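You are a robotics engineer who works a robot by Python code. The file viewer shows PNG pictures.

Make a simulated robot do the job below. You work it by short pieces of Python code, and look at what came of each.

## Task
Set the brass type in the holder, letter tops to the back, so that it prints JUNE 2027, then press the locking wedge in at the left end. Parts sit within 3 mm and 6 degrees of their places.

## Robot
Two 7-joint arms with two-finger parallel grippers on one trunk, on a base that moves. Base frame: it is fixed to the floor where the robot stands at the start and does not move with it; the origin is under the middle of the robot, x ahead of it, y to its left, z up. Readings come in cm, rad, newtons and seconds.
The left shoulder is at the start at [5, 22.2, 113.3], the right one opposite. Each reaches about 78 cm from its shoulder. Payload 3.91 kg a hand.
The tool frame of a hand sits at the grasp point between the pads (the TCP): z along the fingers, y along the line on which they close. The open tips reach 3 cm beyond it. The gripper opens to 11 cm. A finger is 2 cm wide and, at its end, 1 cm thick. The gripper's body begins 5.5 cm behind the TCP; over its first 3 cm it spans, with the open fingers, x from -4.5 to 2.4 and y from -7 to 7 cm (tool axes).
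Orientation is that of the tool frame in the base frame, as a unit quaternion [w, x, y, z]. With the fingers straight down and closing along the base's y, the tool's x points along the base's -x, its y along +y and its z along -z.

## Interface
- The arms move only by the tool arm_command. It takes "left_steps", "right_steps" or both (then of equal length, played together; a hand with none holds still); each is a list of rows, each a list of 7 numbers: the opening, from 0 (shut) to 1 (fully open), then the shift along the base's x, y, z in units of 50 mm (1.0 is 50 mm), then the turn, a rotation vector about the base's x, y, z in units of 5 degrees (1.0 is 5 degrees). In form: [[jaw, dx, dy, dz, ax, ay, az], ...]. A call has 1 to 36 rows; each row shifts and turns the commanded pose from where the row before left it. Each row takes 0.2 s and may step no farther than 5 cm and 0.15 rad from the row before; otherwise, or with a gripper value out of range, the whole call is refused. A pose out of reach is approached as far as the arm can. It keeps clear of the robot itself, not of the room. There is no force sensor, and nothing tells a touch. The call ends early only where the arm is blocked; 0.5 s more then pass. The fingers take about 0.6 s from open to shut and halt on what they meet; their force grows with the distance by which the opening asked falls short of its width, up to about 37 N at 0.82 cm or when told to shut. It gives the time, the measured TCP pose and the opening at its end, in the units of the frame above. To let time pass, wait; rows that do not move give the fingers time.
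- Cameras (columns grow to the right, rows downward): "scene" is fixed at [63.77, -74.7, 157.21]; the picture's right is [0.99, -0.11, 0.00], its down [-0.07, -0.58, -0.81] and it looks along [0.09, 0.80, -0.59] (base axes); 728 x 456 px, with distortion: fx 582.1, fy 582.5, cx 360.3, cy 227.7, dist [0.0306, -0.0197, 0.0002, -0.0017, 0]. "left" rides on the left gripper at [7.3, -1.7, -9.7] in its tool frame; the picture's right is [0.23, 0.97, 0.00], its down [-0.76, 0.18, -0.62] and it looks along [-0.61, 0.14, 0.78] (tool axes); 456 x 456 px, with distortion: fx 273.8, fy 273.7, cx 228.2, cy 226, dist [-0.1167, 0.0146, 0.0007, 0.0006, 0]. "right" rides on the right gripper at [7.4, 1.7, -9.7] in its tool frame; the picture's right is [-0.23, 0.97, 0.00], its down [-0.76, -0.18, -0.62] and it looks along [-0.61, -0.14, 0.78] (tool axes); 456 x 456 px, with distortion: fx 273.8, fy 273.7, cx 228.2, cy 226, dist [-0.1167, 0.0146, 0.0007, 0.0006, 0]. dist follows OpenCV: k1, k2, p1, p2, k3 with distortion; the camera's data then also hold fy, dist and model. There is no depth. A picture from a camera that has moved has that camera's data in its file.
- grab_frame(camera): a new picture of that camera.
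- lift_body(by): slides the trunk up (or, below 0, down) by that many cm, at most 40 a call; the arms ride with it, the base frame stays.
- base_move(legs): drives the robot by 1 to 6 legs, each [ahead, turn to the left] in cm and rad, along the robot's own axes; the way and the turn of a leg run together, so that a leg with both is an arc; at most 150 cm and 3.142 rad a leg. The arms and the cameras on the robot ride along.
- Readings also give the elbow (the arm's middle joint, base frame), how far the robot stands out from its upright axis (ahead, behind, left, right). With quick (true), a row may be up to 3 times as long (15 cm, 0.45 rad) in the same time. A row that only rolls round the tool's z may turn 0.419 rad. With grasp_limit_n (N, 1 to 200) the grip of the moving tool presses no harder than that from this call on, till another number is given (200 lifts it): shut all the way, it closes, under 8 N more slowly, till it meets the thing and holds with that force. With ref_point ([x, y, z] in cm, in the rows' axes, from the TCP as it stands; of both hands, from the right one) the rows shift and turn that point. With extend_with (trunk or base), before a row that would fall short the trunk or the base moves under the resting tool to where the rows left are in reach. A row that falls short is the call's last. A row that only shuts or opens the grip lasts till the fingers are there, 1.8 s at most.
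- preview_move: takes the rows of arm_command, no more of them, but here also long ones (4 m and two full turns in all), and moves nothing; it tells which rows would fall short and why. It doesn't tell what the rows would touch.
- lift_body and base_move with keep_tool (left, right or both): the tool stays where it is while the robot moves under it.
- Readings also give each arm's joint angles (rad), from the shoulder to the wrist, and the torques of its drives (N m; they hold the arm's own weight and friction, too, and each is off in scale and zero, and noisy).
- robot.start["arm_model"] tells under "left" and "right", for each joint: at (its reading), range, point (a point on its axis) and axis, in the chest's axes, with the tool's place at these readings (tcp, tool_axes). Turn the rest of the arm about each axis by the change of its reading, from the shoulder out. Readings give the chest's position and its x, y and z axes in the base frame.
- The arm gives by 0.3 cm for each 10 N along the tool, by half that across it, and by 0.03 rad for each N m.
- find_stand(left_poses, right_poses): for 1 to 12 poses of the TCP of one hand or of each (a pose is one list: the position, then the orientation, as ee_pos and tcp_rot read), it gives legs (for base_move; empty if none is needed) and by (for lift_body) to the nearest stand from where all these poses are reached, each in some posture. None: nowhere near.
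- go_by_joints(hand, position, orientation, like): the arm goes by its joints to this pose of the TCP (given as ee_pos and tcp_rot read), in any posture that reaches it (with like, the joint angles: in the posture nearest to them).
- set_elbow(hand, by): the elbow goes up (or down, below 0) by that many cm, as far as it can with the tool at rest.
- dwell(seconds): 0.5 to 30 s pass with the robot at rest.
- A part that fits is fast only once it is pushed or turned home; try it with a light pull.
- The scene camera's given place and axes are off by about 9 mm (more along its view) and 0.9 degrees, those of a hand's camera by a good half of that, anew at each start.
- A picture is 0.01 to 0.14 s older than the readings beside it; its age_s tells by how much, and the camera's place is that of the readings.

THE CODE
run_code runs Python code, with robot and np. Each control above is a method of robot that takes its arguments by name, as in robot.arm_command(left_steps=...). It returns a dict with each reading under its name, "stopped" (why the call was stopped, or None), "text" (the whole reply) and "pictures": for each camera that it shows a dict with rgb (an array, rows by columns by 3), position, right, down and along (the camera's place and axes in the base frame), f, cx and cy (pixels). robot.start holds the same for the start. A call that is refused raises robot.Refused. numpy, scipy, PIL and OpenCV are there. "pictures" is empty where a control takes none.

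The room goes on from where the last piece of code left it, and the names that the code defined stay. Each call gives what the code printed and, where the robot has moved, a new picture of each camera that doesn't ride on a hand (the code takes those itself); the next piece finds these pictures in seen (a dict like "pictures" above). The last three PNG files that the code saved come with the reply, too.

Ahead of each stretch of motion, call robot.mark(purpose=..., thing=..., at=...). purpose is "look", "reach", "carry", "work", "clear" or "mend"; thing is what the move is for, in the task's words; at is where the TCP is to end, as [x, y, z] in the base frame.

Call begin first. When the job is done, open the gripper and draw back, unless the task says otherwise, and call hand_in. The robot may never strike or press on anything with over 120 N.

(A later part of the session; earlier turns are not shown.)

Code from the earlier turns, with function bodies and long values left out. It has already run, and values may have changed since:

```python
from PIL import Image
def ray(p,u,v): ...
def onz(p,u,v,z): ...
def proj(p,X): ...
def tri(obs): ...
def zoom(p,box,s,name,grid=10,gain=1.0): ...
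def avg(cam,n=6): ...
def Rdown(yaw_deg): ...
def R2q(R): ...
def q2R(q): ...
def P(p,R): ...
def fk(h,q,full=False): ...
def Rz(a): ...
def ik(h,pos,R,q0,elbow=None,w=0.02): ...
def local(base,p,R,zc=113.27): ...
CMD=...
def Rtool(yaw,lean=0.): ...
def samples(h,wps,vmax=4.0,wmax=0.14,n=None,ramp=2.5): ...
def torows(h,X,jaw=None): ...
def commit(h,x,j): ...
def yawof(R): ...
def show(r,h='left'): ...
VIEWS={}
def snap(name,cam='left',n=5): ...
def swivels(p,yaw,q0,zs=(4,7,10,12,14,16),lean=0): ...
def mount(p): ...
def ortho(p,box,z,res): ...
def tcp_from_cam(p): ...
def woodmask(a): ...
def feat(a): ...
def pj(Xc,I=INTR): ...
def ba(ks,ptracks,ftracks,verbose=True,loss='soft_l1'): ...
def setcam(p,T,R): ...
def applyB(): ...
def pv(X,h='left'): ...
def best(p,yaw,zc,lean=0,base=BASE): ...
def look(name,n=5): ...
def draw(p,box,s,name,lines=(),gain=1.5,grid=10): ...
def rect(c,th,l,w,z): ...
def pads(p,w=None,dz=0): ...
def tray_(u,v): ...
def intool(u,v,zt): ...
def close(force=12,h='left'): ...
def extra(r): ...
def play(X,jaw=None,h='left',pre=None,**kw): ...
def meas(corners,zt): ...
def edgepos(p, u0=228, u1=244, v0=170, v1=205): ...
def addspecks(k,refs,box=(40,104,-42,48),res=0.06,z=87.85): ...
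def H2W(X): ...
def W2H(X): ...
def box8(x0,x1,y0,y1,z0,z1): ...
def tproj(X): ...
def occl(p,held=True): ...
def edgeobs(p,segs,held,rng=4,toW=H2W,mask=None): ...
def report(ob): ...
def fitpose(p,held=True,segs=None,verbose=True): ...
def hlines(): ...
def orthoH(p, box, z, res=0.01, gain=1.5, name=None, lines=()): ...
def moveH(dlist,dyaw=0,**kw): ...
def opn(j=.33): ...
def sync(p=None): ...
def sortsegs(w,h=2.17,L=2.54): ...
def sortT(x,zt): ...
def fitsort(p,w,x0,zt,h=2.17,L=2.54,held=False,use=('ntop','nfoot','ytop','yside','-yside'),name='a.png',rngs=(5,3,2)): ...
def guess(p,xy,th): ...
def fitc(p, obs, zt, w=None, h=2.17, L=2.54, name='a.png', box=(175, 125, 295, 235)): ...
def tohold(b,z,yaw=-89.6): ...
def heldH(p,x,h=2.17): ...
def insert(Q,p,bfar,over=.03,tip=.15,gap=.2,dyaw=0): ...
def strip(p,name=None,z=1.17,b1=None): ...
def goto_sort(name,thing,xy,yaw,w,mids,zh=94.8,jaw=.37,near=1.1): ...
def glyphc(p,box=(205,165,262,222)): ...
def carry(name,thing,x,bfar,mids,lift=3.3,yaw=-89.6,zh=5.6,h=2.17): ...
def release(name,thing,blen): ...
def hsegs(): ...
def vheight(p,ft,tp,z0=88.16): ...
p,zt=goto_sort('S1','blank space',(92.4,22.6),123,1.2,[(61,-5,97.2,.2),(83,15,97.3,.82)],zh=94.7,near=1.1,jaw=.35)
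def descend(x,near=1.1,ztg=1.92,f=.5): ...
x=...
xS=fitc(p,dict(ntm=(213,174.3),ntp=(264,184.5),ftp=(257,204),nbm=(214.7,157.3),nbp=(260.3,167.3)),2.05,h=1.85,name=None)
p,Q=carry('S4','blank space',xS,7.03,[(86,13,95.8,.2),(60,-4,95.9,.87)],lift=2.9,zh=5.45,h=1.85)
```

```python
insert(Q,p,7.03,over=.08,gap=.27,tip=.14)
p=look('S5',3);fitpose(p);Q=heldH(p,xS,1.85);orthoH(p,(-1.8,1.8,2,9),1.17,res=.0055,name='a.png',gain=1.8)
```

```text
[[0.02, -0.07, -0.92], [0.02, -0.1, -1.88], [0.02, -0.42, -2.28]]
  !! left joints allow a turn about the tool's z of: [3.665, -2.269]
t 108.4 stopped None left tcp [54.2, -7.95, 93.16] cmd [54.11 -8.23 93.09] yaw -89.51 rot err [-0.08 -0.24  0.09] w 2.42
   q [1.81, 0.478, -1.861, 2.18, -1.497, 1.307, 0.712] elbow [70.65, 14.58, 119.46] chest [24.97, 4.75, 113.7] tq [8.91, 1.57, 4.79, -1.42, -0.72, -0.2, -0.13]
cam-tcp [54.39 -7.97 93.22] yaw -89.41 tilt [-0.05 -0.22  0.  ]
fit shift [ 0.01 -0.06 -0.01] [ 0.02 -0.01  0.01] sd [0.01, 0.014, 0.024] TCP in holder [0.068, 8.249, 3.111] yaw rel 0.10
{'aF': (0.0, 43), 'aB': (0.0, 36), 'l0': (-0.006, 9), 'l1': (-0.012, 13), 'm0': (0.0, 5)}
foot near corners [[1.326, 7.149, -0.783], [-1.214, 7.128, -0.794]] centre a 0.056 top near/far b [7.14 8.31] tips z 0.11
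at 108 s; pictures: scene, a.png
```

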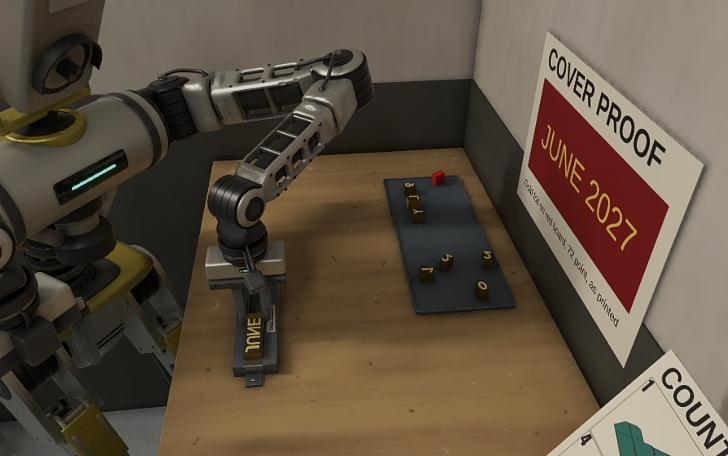

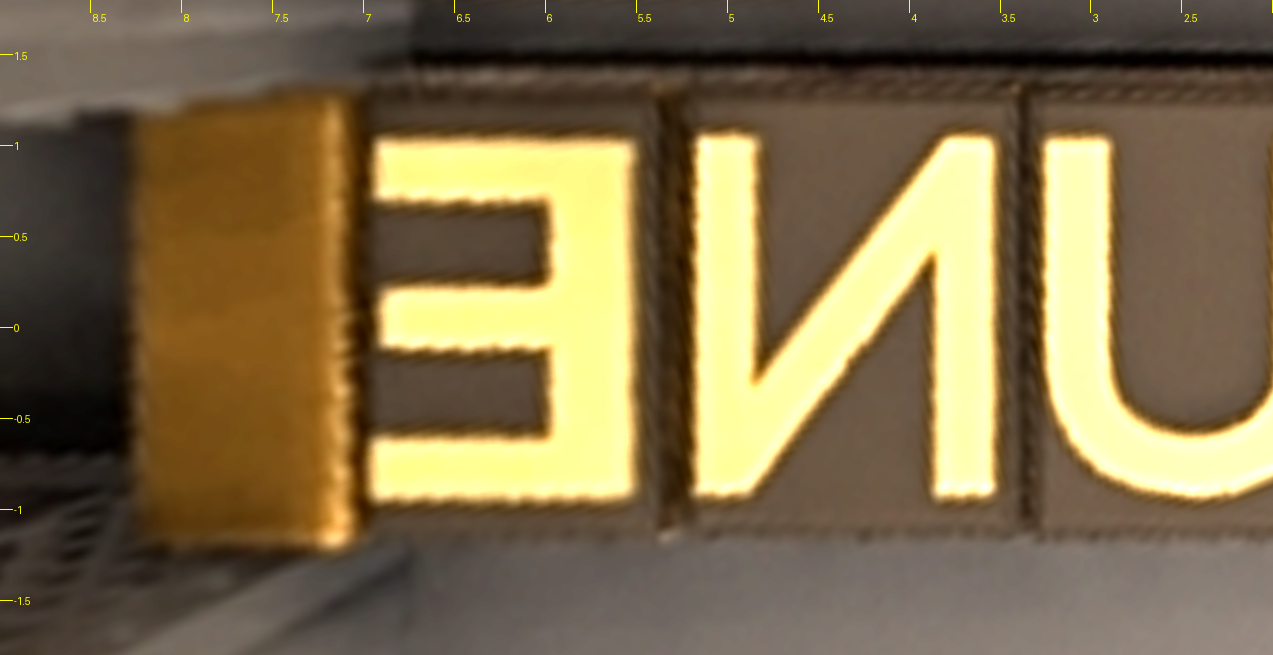

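```python
p=release('S6','blank space',8.3)
orthoH(p,(-1.8,1.8,4,10),.85,res=.0055,name='b.png',gain=1.8)
```

```text
t 109.0 stopped None left tcp [54.08, -8.05, 93.16] cmd [54.11 -8.23 93.09] yaw -89.51 rot err [0.   0.   0.09] w 3.61
   q [1.808, 0.476, -1.859, 2.175, -1.494, 1.309, 0.707] elbow [70.44, 14.49, 119.41] chest [24.98, 4.73, 113.69] tq [8.78, 0.64, 4.58, 0.1, -0.07, -0.22, -0.04]
cam-tcp [54.33 -8.1  93.29] yaw -89.39 tilt [-0.05 -0.05  0.  ]
fit shift [ 0.12 -0.07 -0.04] [ 0.04 -0.01  0.01] sd [0.009, 0.014, 0.024] TCP in holder [0.085, 8.127, 3.113] yaw rel 0.12
{'aF': (0.0, 50), 'aB': (0.005, 35), 'l0': (-0.006, 9), 'l1': (-0.012, 9), 'm0': (0.0, 5)}
at 109 s; pictures: scene, a.png, b.png
```

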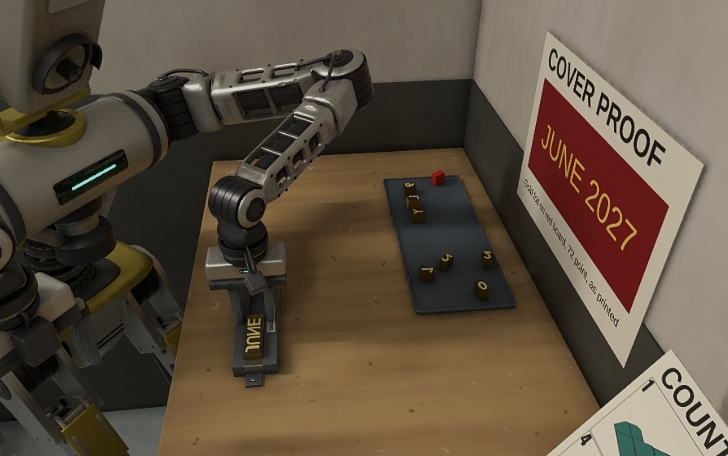

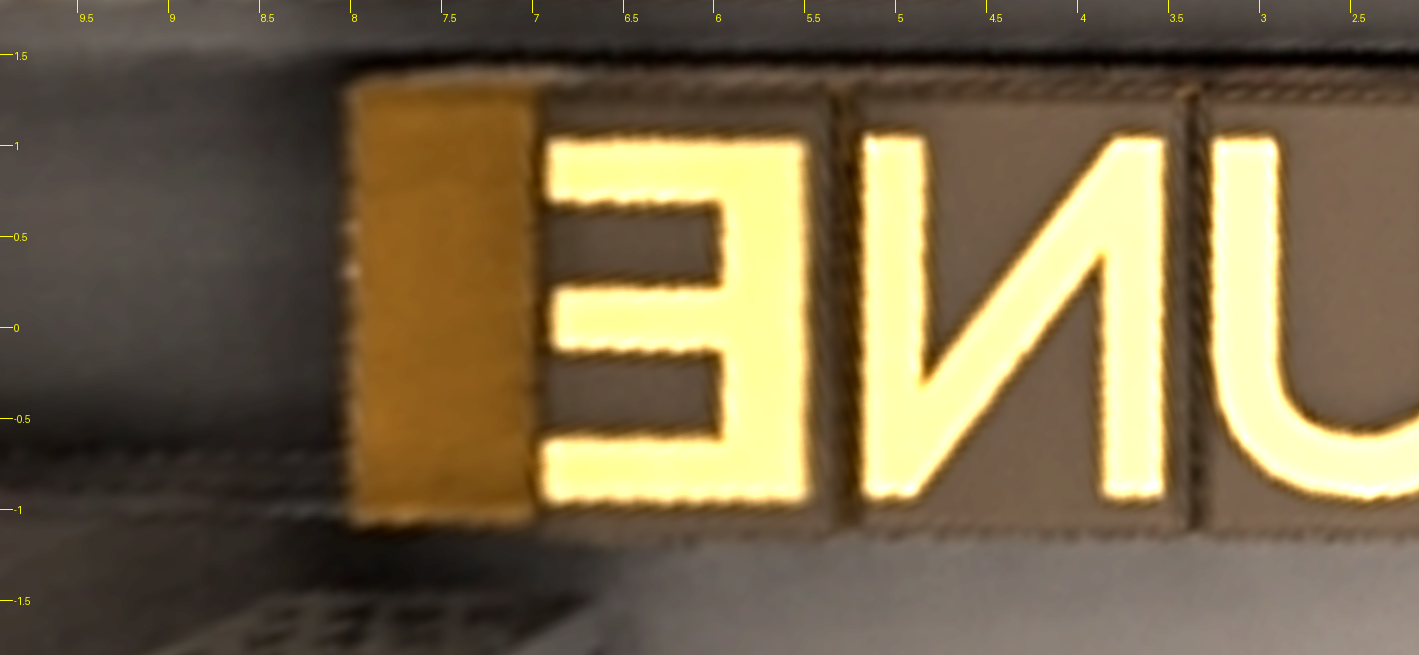

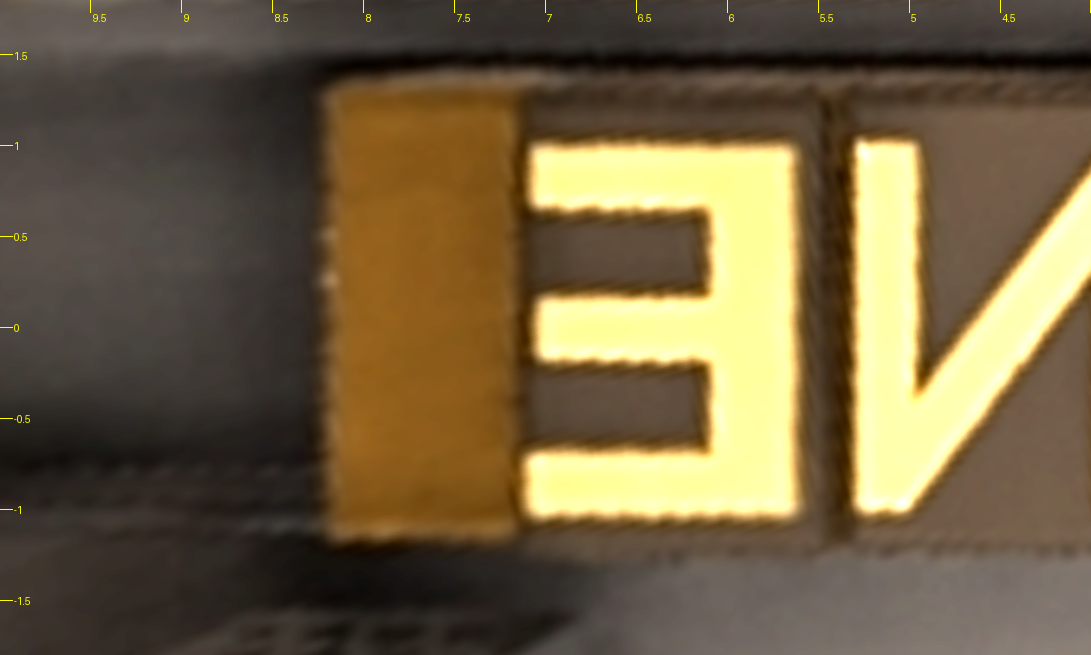

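```python
p,zt=goto_sort('A1','brass type 2',(87.45,3.05),-221,1.55,[(61,-5,97.2,.2),(82,1.5,96.6,.85)],jaw=.335,near=1.12)
```

```text
20 every row is in reach
  !! left joints allow a turn about the tool's z of: [0.175, -5.76]
t 113.3 stopped None left tcp [87.49, 2.84, 94.89] cmd [87.61  2.67 94.8 ] yaw 139.03 rot err [-0.31  0.48  0.04] w 3.62
   q [1.691, 0.888, -1.765, 1.304, -1.461, 1.494, -2.843] elbow [70.87, 26.32, 116.02] chest [24.94, 4.67, 113.84] tq [12.01, 0.16, 5.8, -0.02, 0.01, -0.01, -0.09]
cam-tcp [87.63  2.83 94.87] yaw 139.09 tilt [-0.4  0.6  0. ]
guess [ 0.21  0.14 -0.09] 4.55
at 113 s; pictures: scene, a.png, b.png
```

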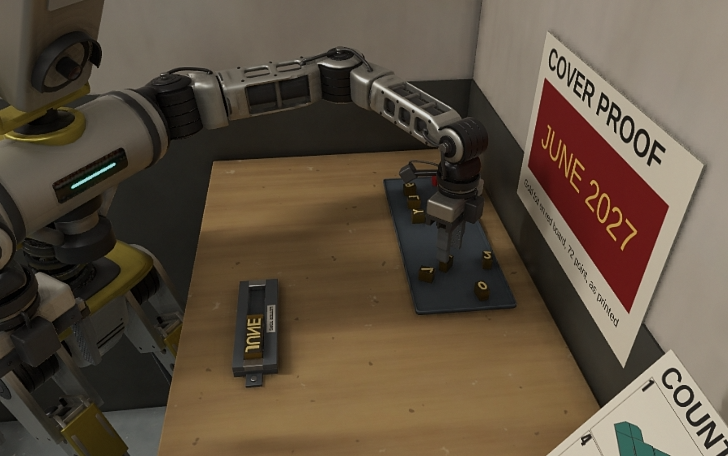

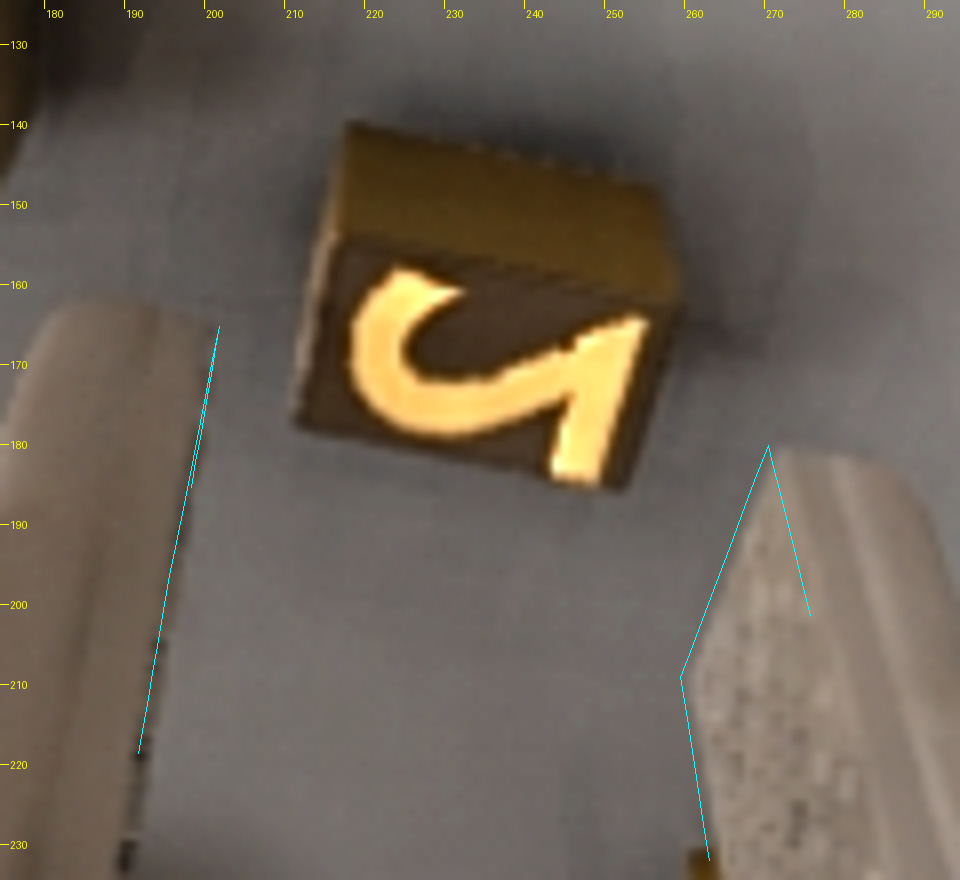

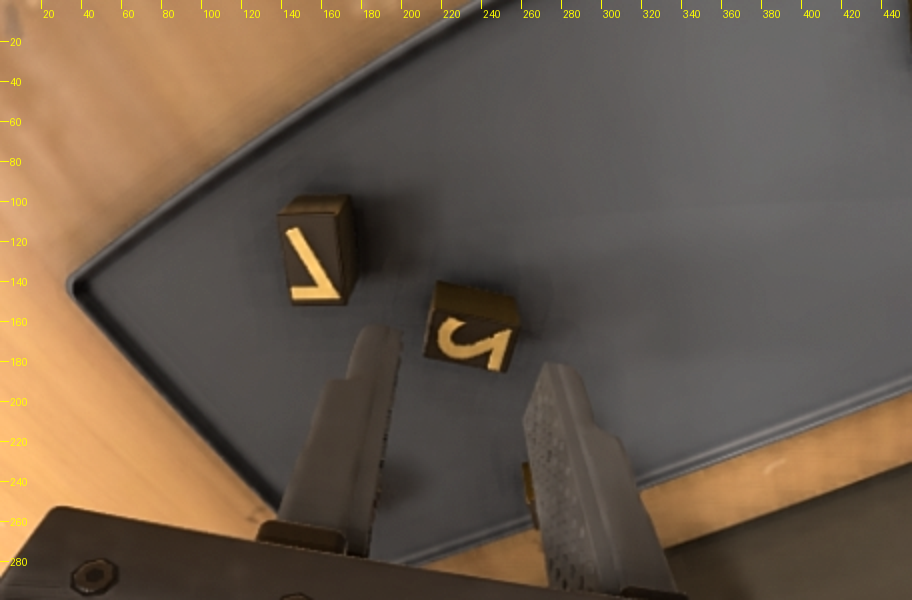

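```python
x=fitc(p,dict(ntm=(216,153.7),ntp=(260,162.5),ftp=(253,186),ftm=(211,177.8),nbm=(217.8,139.3),nbp=(257,148)),zt,name=None)
descend(x,near=1.13);close(30)
p=look('A2',3)
draw(p,(175,135,295,245),8,'a.png',pads(p),gain=2)
```

```text
x 0.301 y 0.112 dyaw 0.96 w 1.53 zt 4.55 near 1.068 res [-0.1 -0.   0.4  0.4  0.1  0.  -0.1 -0.  -0.5 -0.1  0.1 -0.3]
d [ 0.12  0.05 -2.63] to [87.73  2.72 92.17]
  !! left joints allow a turn about the tool's z of: [0.175, -5.76]
t 114.7 stopped None left tcp [87.71, 2.88, 92.34] cmd [87.73  2.72 92.17] yaw 139.76 rot err [-0.42  0.52 -0.2 ] w 3.62
   q [1.639, 0.883, -1.773, 1.293, -1.478, 1.436, -2.833] elbow [70.89, 26.58, 114.96] chest [24.93, 4.67, 113.83] tq [12.54, 0.06, 5.69, -0.34, -0.03, 0.05, -0.13]
t 115.8 stopped None left tcp [87.71, 2.87, 92.35] cmd [87.73  2.72 92.17] yaw 139.76 rot err [-0.46  0.41 -0.2 ] w 2.45
   q [1.639, 0.883, -1.773, 1.293, -1.48, 1.436, -2.833] elbow [70.89, 26.58, 114.96] chest [24.93, 4.67, 113.83] tq [12.04, 0.23, 5.39, -0.04, -0.04, -0.01, -0.08]
cam-tcp [87.93  2.9  92.33] yaw 139.88 tilt [-0.33  0.34  0.  ]
at 116 s; pictures: scene, a.png
```

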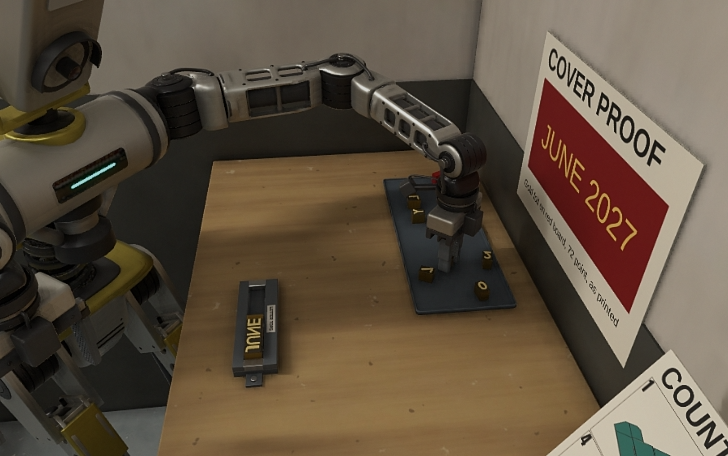

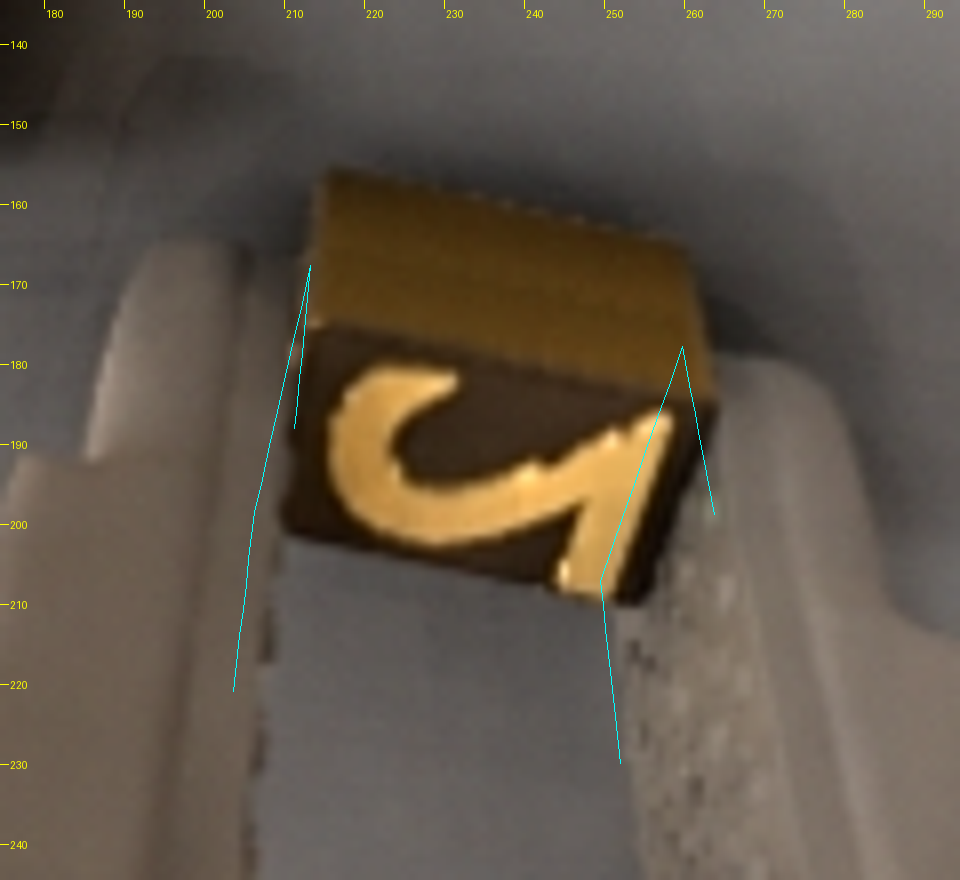

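```python
xA=fitc(p,dict(ntm=(213,174.5),ntp=(264.3,184.7),ftp=(255,210.3),nbm=(215,155),nbp=(260,165)),1.98,name=None)
p,Q=carry('A3','brass type 2',xA,8.25,[(81,1.5,96.4,.2),(59.5,-4.5,96.1,.86)],lift=3.4,zh=5.6)
```

```text
x 0.357 y 0.034 dyaw 0.29 w 1.55 zt 1.98 near 1.132 res [-0.2 -0.3  0.1  0.2  0.2  0.1 -0.3  0.1  0.2 -0. ]
21 every row is in reach
  !! left joints allow a turn about the tool's z of: [3.665, -2.269]
t 120.5 stopped None left tcp [54.04, -6.46, 95.66] cmd [54.07 -6.57 95.52] yaw -89.51 rot err [-0.32 -0.16  0.09] w 2.45
   q [1.826, 0.55, -1.758, 2.241, -1.438, 1.395, 0.71] elbow [70.95, 16.88, 119.04] chest [25.03, 4.71, 113.08] tq [8.76, 1.44, 4.7, -0.31, -0.16, -0.17, -0.12]
cam-tcp [54.22 -6.46 95.69] yaw -89.49 tilt [-0.3  -0.23  0.  ]
fit shift [ 0.07 -0.03 -0.01] [ 0.1  -0.    0.06] sd [0.013, 0.014, 0.022] TCP in holder [-0.026, 9.787, 5.595] yaw rel 0.07
{'aF': (0.012, 51), 'aB': (0.007, 43), 'bL': (-0.014, 13), 'l0': (-0.007, 22), 'l1': (-0.007, 26), 'm0': (-0.006, 5)}
foot near corners [[1.232, 8.648, 1.454], [-1.308, 8.632, 1.444]] centre a -0.038 top near/far b [ 8.65 10.2 ] tips z 2.59
at 120 s; pictures: scene, a.png
```

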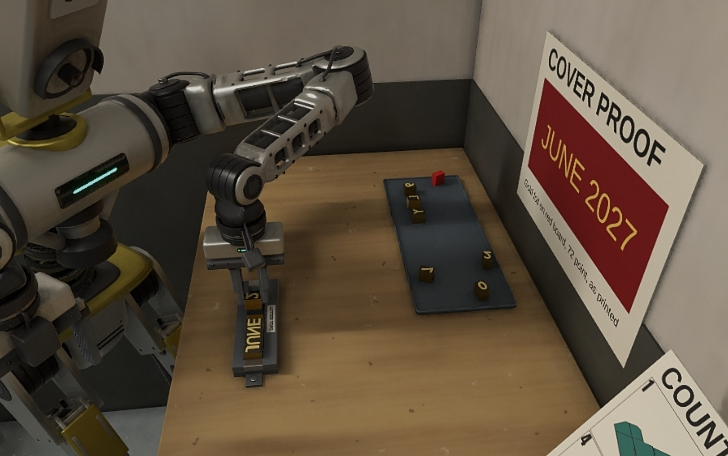

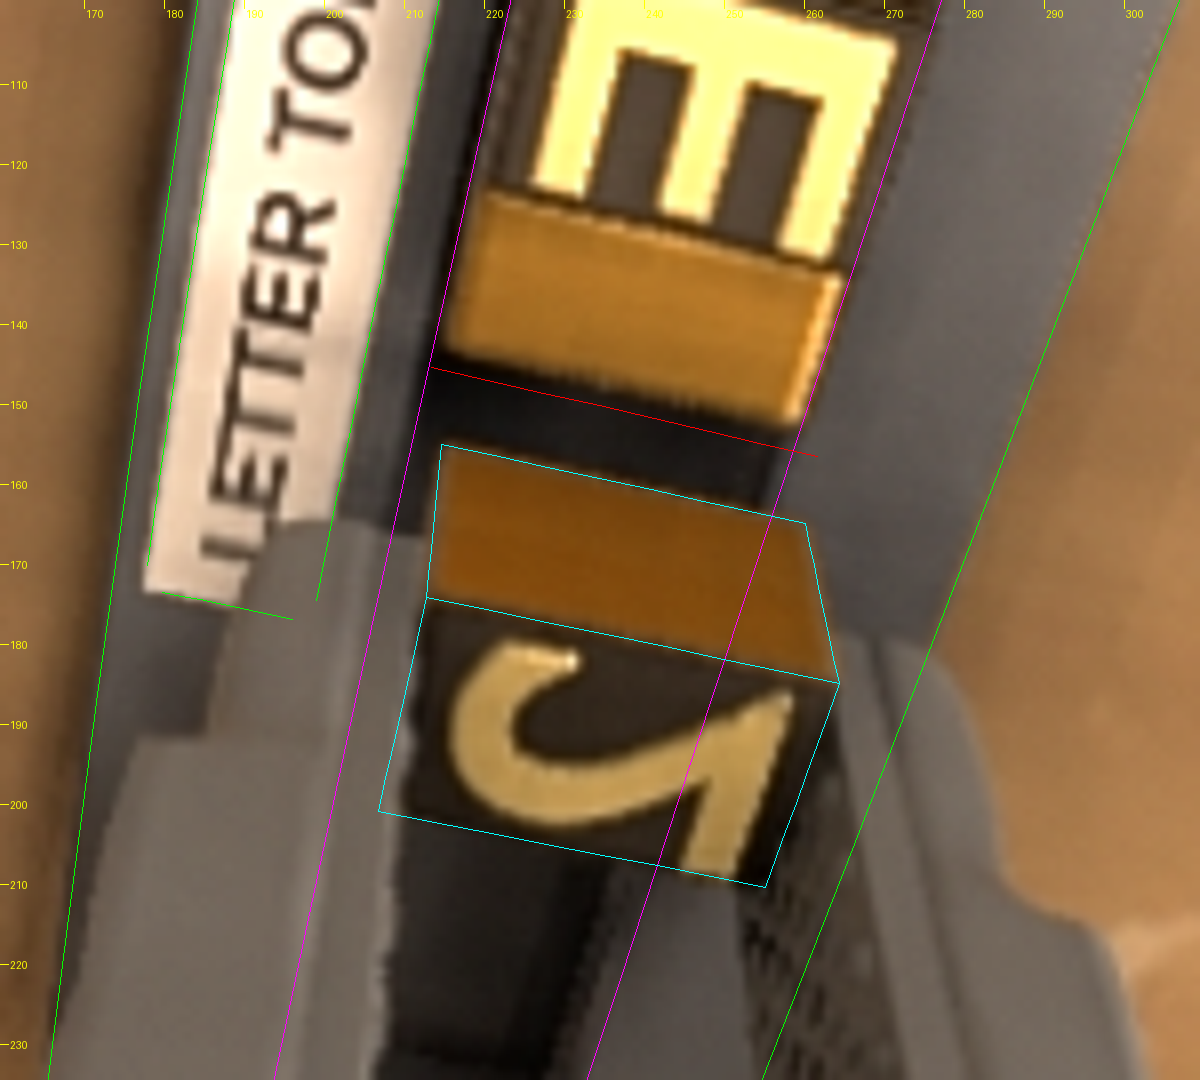

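```python
insert(Q,p,8.25,over=.1,gap=.25,tip=.19)
p=look('A4',3);fitpose(p);Q=heldH(p,xA);orthoH(p,(-1.8,1.8,3.5,10.5),1.17,res=.0055,name='a.png',gain=1.8)
```

```text
[[0.09, -0.14, -0.85], [0.09, -0.17, -2.0], [0.09, -0.49, -2.4]]
  !! left joints allow a turn about the tool's z of: [3.665, -2.269]
t 121.8 stopped None left tcp [54.12, -6.86, 93.29] cmd [54.17 -7.06 93.12] yaw -89.51 rot err [-0.16 -0.16  0.09] w 2.45
   q [1.772, 0.529, -1.801, 2.224, -1.511, 1.365, 0.717] elbow [70.78, 15.89, 117.85] chest [25.03, 4.73, 113.09] tq [9.13, 0.33, 5.4, -0.9, -0.27, -0.46, -0.14]
cam-tcp [54.19 -6.85 93.26] yaw -89.46 tilt [-0.14 -0.12  0.  ]
fit shift [ 0.16 -0.04 -0.08] [ 0.04 -0.02  0.04] sd [0.01, 0.012, 0.024] TCP in holder [0.086, 9.371, 3.126] yaw rel 0.08
{'aF': (0.006, 44), 'aB': (0.005, 35), 'l0': (-0.006, 14), 'l1': (-0.011, 18), 'm0': (0.0, 5)}
foot near corners [[1.337, 8.239, -1.019], [-1.203, 8.223, -1.025]] centre a 0.067 top near/far b [8.23 9.79] tips z 0.13
at 122 s; pictures: scene, a.png
```

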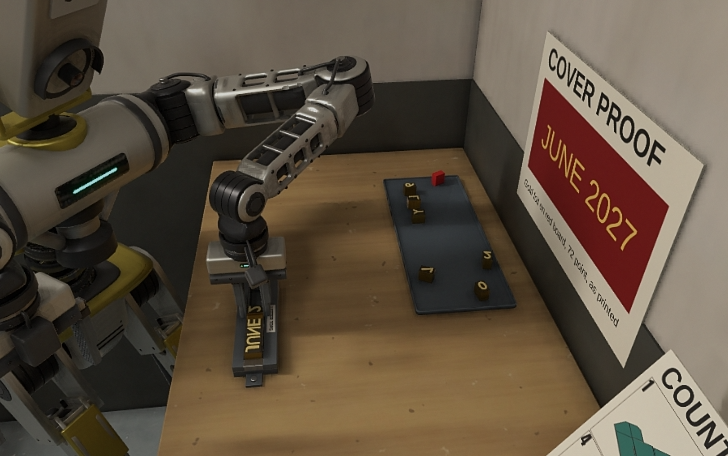

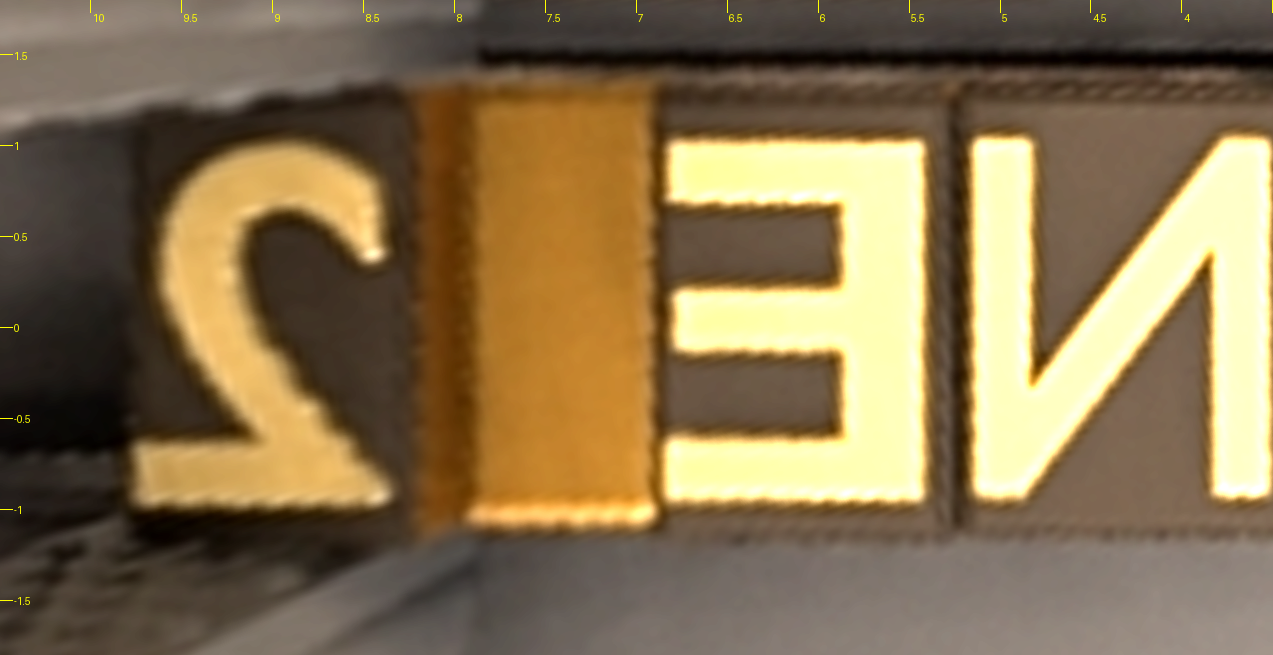

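```python
p=release('A5','brass type 2',9.8)
Image.fromarray(np.clip(ortho(VIEWS['A1'],(80,97,-8,7),90.33,0.015)*1.9,0,255).astype('u1')).save('b.png')
```

```text
t 122.4 stopped None left tcp [54.07, -6.98, 93.2] cmd [54.17 -7.06 93.12] yaw -89.51 rot err [-0.16 -0.16  0.09] w 3.68
   q [1.772, 0.525, -1.801, 2.218, -1.51, 1.365, 0.717] elbow [70.77, 15.85, 118.05] chest [25.03, 4.71, 113.08] tq [9.17, 1.58, 4.99, 0.24, -0.07, -0.07, -0.12]
cam-tcp [54.22 -7.07 93.28] yaw -89.48 tilt [-0.11 -0.13  0.  ]
fit shift [ 0.15 -0.02 -0.05] [ 0.04 -0.02  0.03] sd [0.01, 0.012, 0.024] TCP in holder [0.065, 9.232, 3.125] yaw rel 0.06
{'aF': (0.006, 50), 'aB': (0.005, 36), 'l0': (-0.006, 13), 'l1': (-0.011, 14), 'm0': (0.0, 5)}
at 122 s; pictures: scene, a.png, b.png
```

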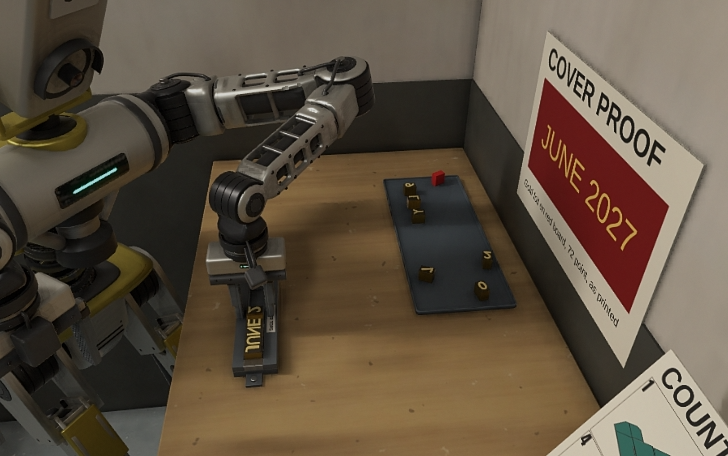

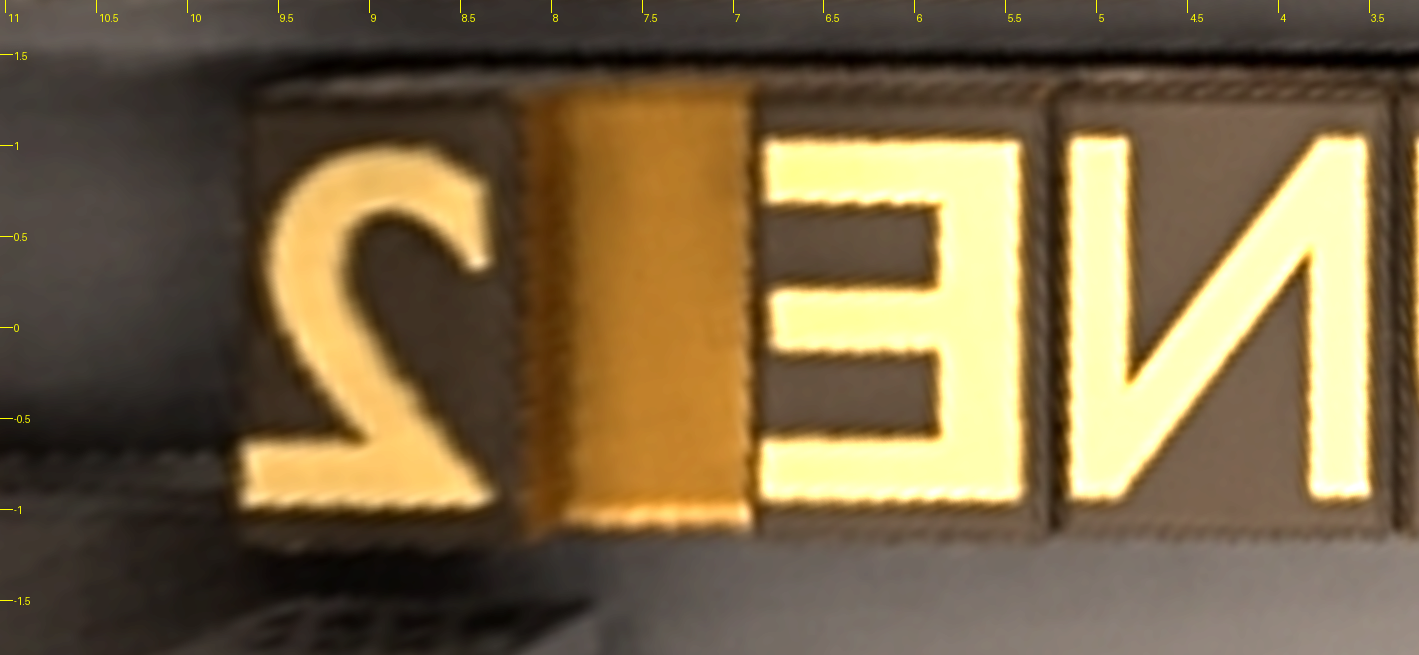

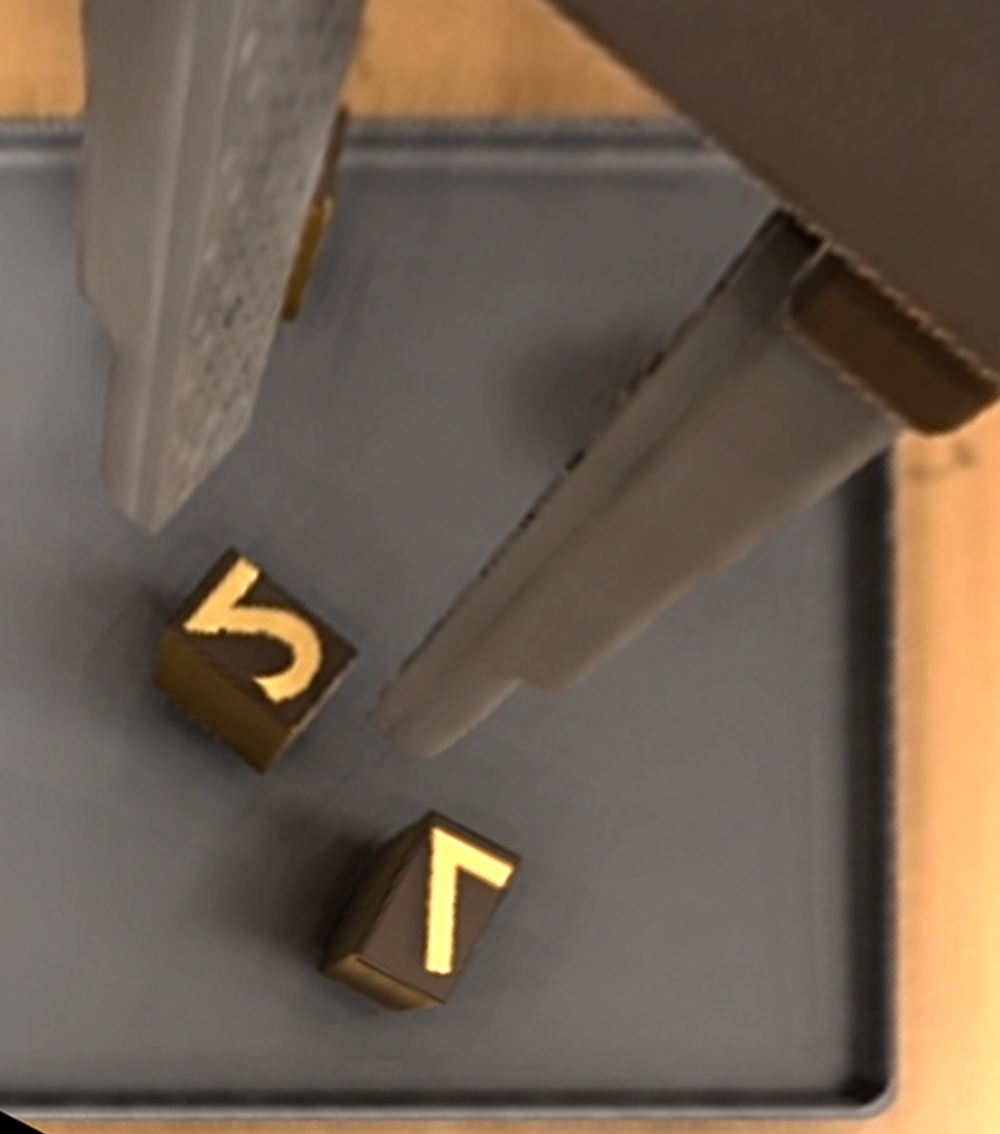

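```python
p,zt=goto_sort('O1','brass type 0',(91.75,-4.7),-171,1.55,[(61,-6.5,97.2,.2),(85.5,-5,96.6,.85)],near=1.12)
```

```text
14 every row is in reach
  !! left joints allow a turn about the tool's z of: [0.698, -5.061]
t 125.6 stopped None left tcp [92.01, -4.79, 94.99] cmd [91.99 -4.8  94.8 ] yaw -170.94 rot err [-0.37  0.32  0.06] w 4.05
   q [1.62, 0.517, -1.689, 0.738, -1.464, 1.538, -2.155] elbow [71.01, 15.41, 114.7] chest [24.92, 4.65, 113.65] tq [15.23, 1.11, 3.36, -0.12, -0.1, -0.13, -0.1]
cam-tcp [92.04 -4.83 94.88] yaw -171.02 tilt [-0.38  0.38  0.  ]
guess [0.22 0.17 0.02] 4.6
at 126 s; pictures: scene, a.png, b.png
```

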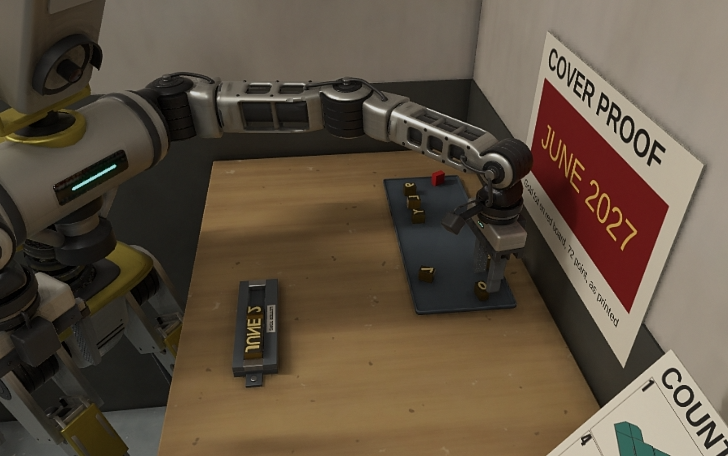

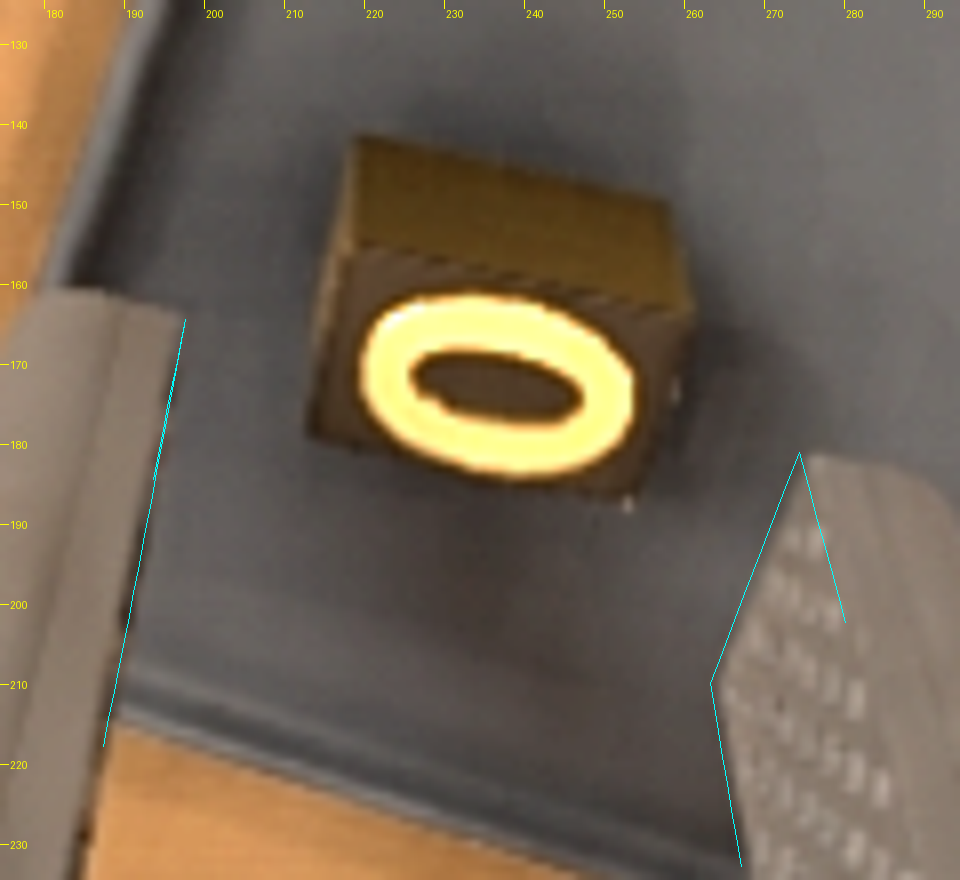

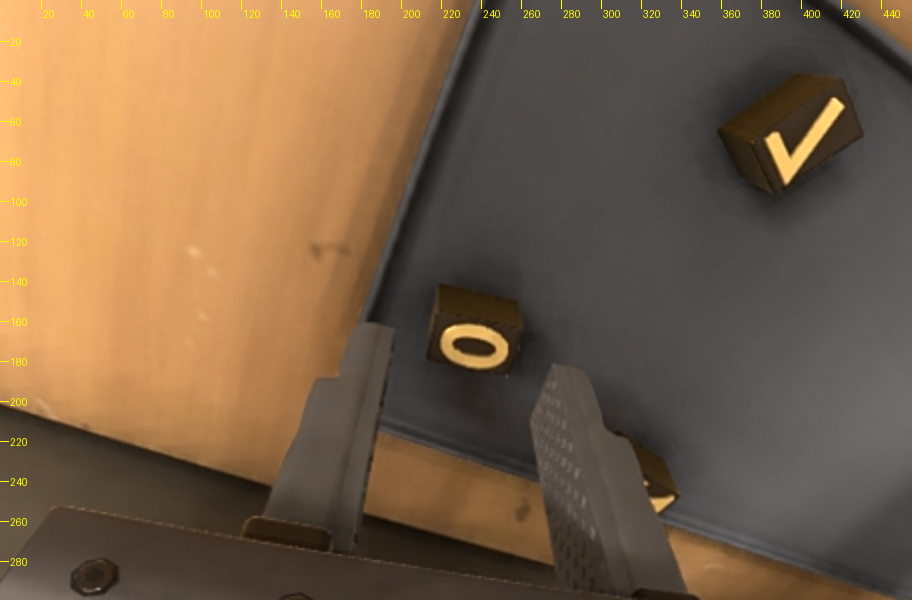

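```python
x=fitc(p,dict(ntm=(217.5,154.7),ntp=(261.3,163.5),ftp=(254,187.3),ftm=(212.3,179),nbm=(219,140.7),nbp=(258,149.5)),zt,name=None)
descend(x,near=1.13,ztg=1.9);close(30)
p=look('O2',3)
draw(p,(175,135,295,245),8,'a.png',pads(p),gain=2)
```

```text
x 0.213 y 0.209 dyaw 0.80 w 1.55 zt 4.60 near 0.988 res [-0.1  0.2  0.3  0.7  0.1 -0.  -0.1  0.  -0.4 -0.3  0.2 -0.5]
d [ 0.11  0.23 -2.7 ] to [92.1  -4.56 92.1 ]
  !! left joints allow a turn about the tool's z of: [0.873, -5.061]
t 126.9 stopped None left tcp [92.17, -4.52, 92.14] cmd [92.1  -4.56 92.1 ] yaw -170.24 rot err [-0.36  0.2  -0.04] w 4.05
   q [1.571, 0.522, -1.693, 0.738, -1.473, 1.487, -2.15] elbow [71.13, 15.24, 113.33] chest [24.93, 4.64, 113.65] tq [14.51, 1.25, 3.96, 0.09, -0.05, -0.11, -0.14]
t 127.7 stopped None left tcp [92.16, -4.52, 92.12] cmd [92.1  -4.56 92.1 ] yaw -170.24 rot err [-0.35  0.08 -0.04] w 2.46
   q [1.571, 0.522, -1.693, 0.74, -1.475, 1.487, -2.143] elbow [71.13, 15.24, 113.33] chest [24.93, 4.64, 113.65] tq [14.98, 0.78, 3.71, -0.46, 0.0, -0.06, -0.08]
cam-tcp [92.25 -4.54 92.16] yaw -169.97 tilt [-0.31  0.21  0.  ]
at 128 s; pictures: scene, a.png
```

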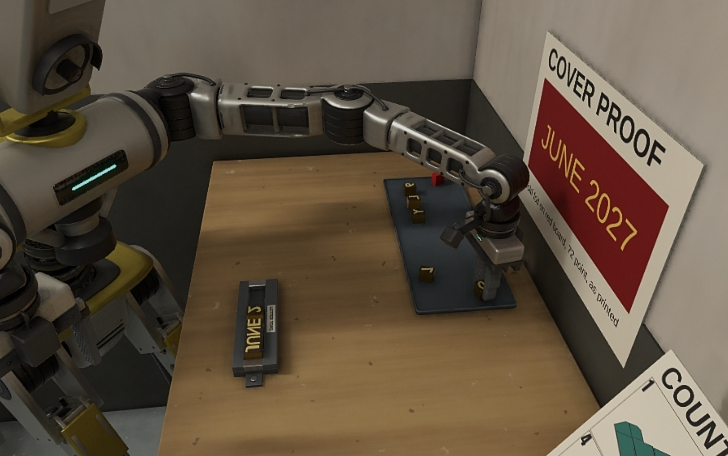

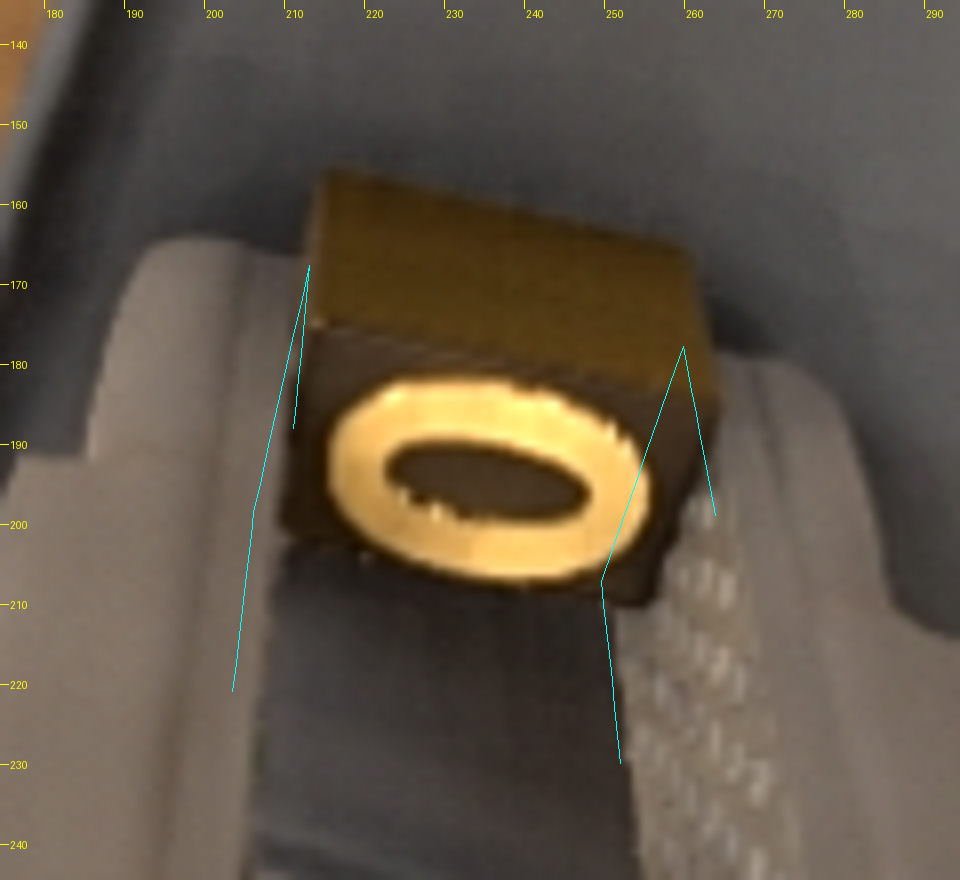

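```python
xO=fitc(p,dict(ntm=(213,174.7),ntp=(264.7,185),ftp=(255.3,210.7),nbm=(215,155.2),nbp=(260.5,165.2)),1.85,name=None)
p,Q=carry('O3','brass type 0',xO,9.75,[(85,-4.7,95.9,.2),(60,-4.3,96.1,.86)],lift=2.8,zh=5.6)
```

```text
x 0.417 y 0.025 dyaw 0.26 w 1.54 zt 1.85 near 1.186 res [-0.2 -0.3  0.2  0.3  0.3  0.1 -0.3 -0.1  0.1 -0. ]
15 every row is in reach
  !! left joints allow a turn about the tool's z of: [3.665, -2.269]
t 131.1 stopped None left tcp [53.91, -4.91, 95.6] cmd [54.06 -5.01 95.52] yaw -89.84 rot err [ 0.08 -0.24 -0.24] w 2.45
   q [1.81, 0.595, -1.738, 2.292, -1.443, 1.422, 0.714] elbow [70.89, 18.03, 118.86] chest [24.95, 4.64, 112.86] tq [8.91, 1.01, 5.53, -0.8, 0.05, -0.07, -0.15]
cam-tcp [54.09 -4.83 95.64] yaw -89.74 tilt [ 0.16 -0.24 -0.  ]
fit shift [ 0.18 -0.08 -0.03] [ 0.06 -0.02  0.03] sd [0.014, 0.013, 0.019] TCP in holder [-0.032, 11.321, 5.524] yaw rel -0.21
{'aF': (0.008, 45), 'aB': (0.007, 42), 'bL': (-0.006, 14), 'l0': (-0.007, 27), 'l1': (-0.006, 27), 'm0': (0.0, 5), 'm1': (0.0, 5)}
foot near corners [[1.23, 10.151, 1.505], [-1.31, 10.149, 1.493]] centre a -0.040 top near/far b [10.14 11.68] tips z 2.52
at 131 s; pictures: scene, a.png
```

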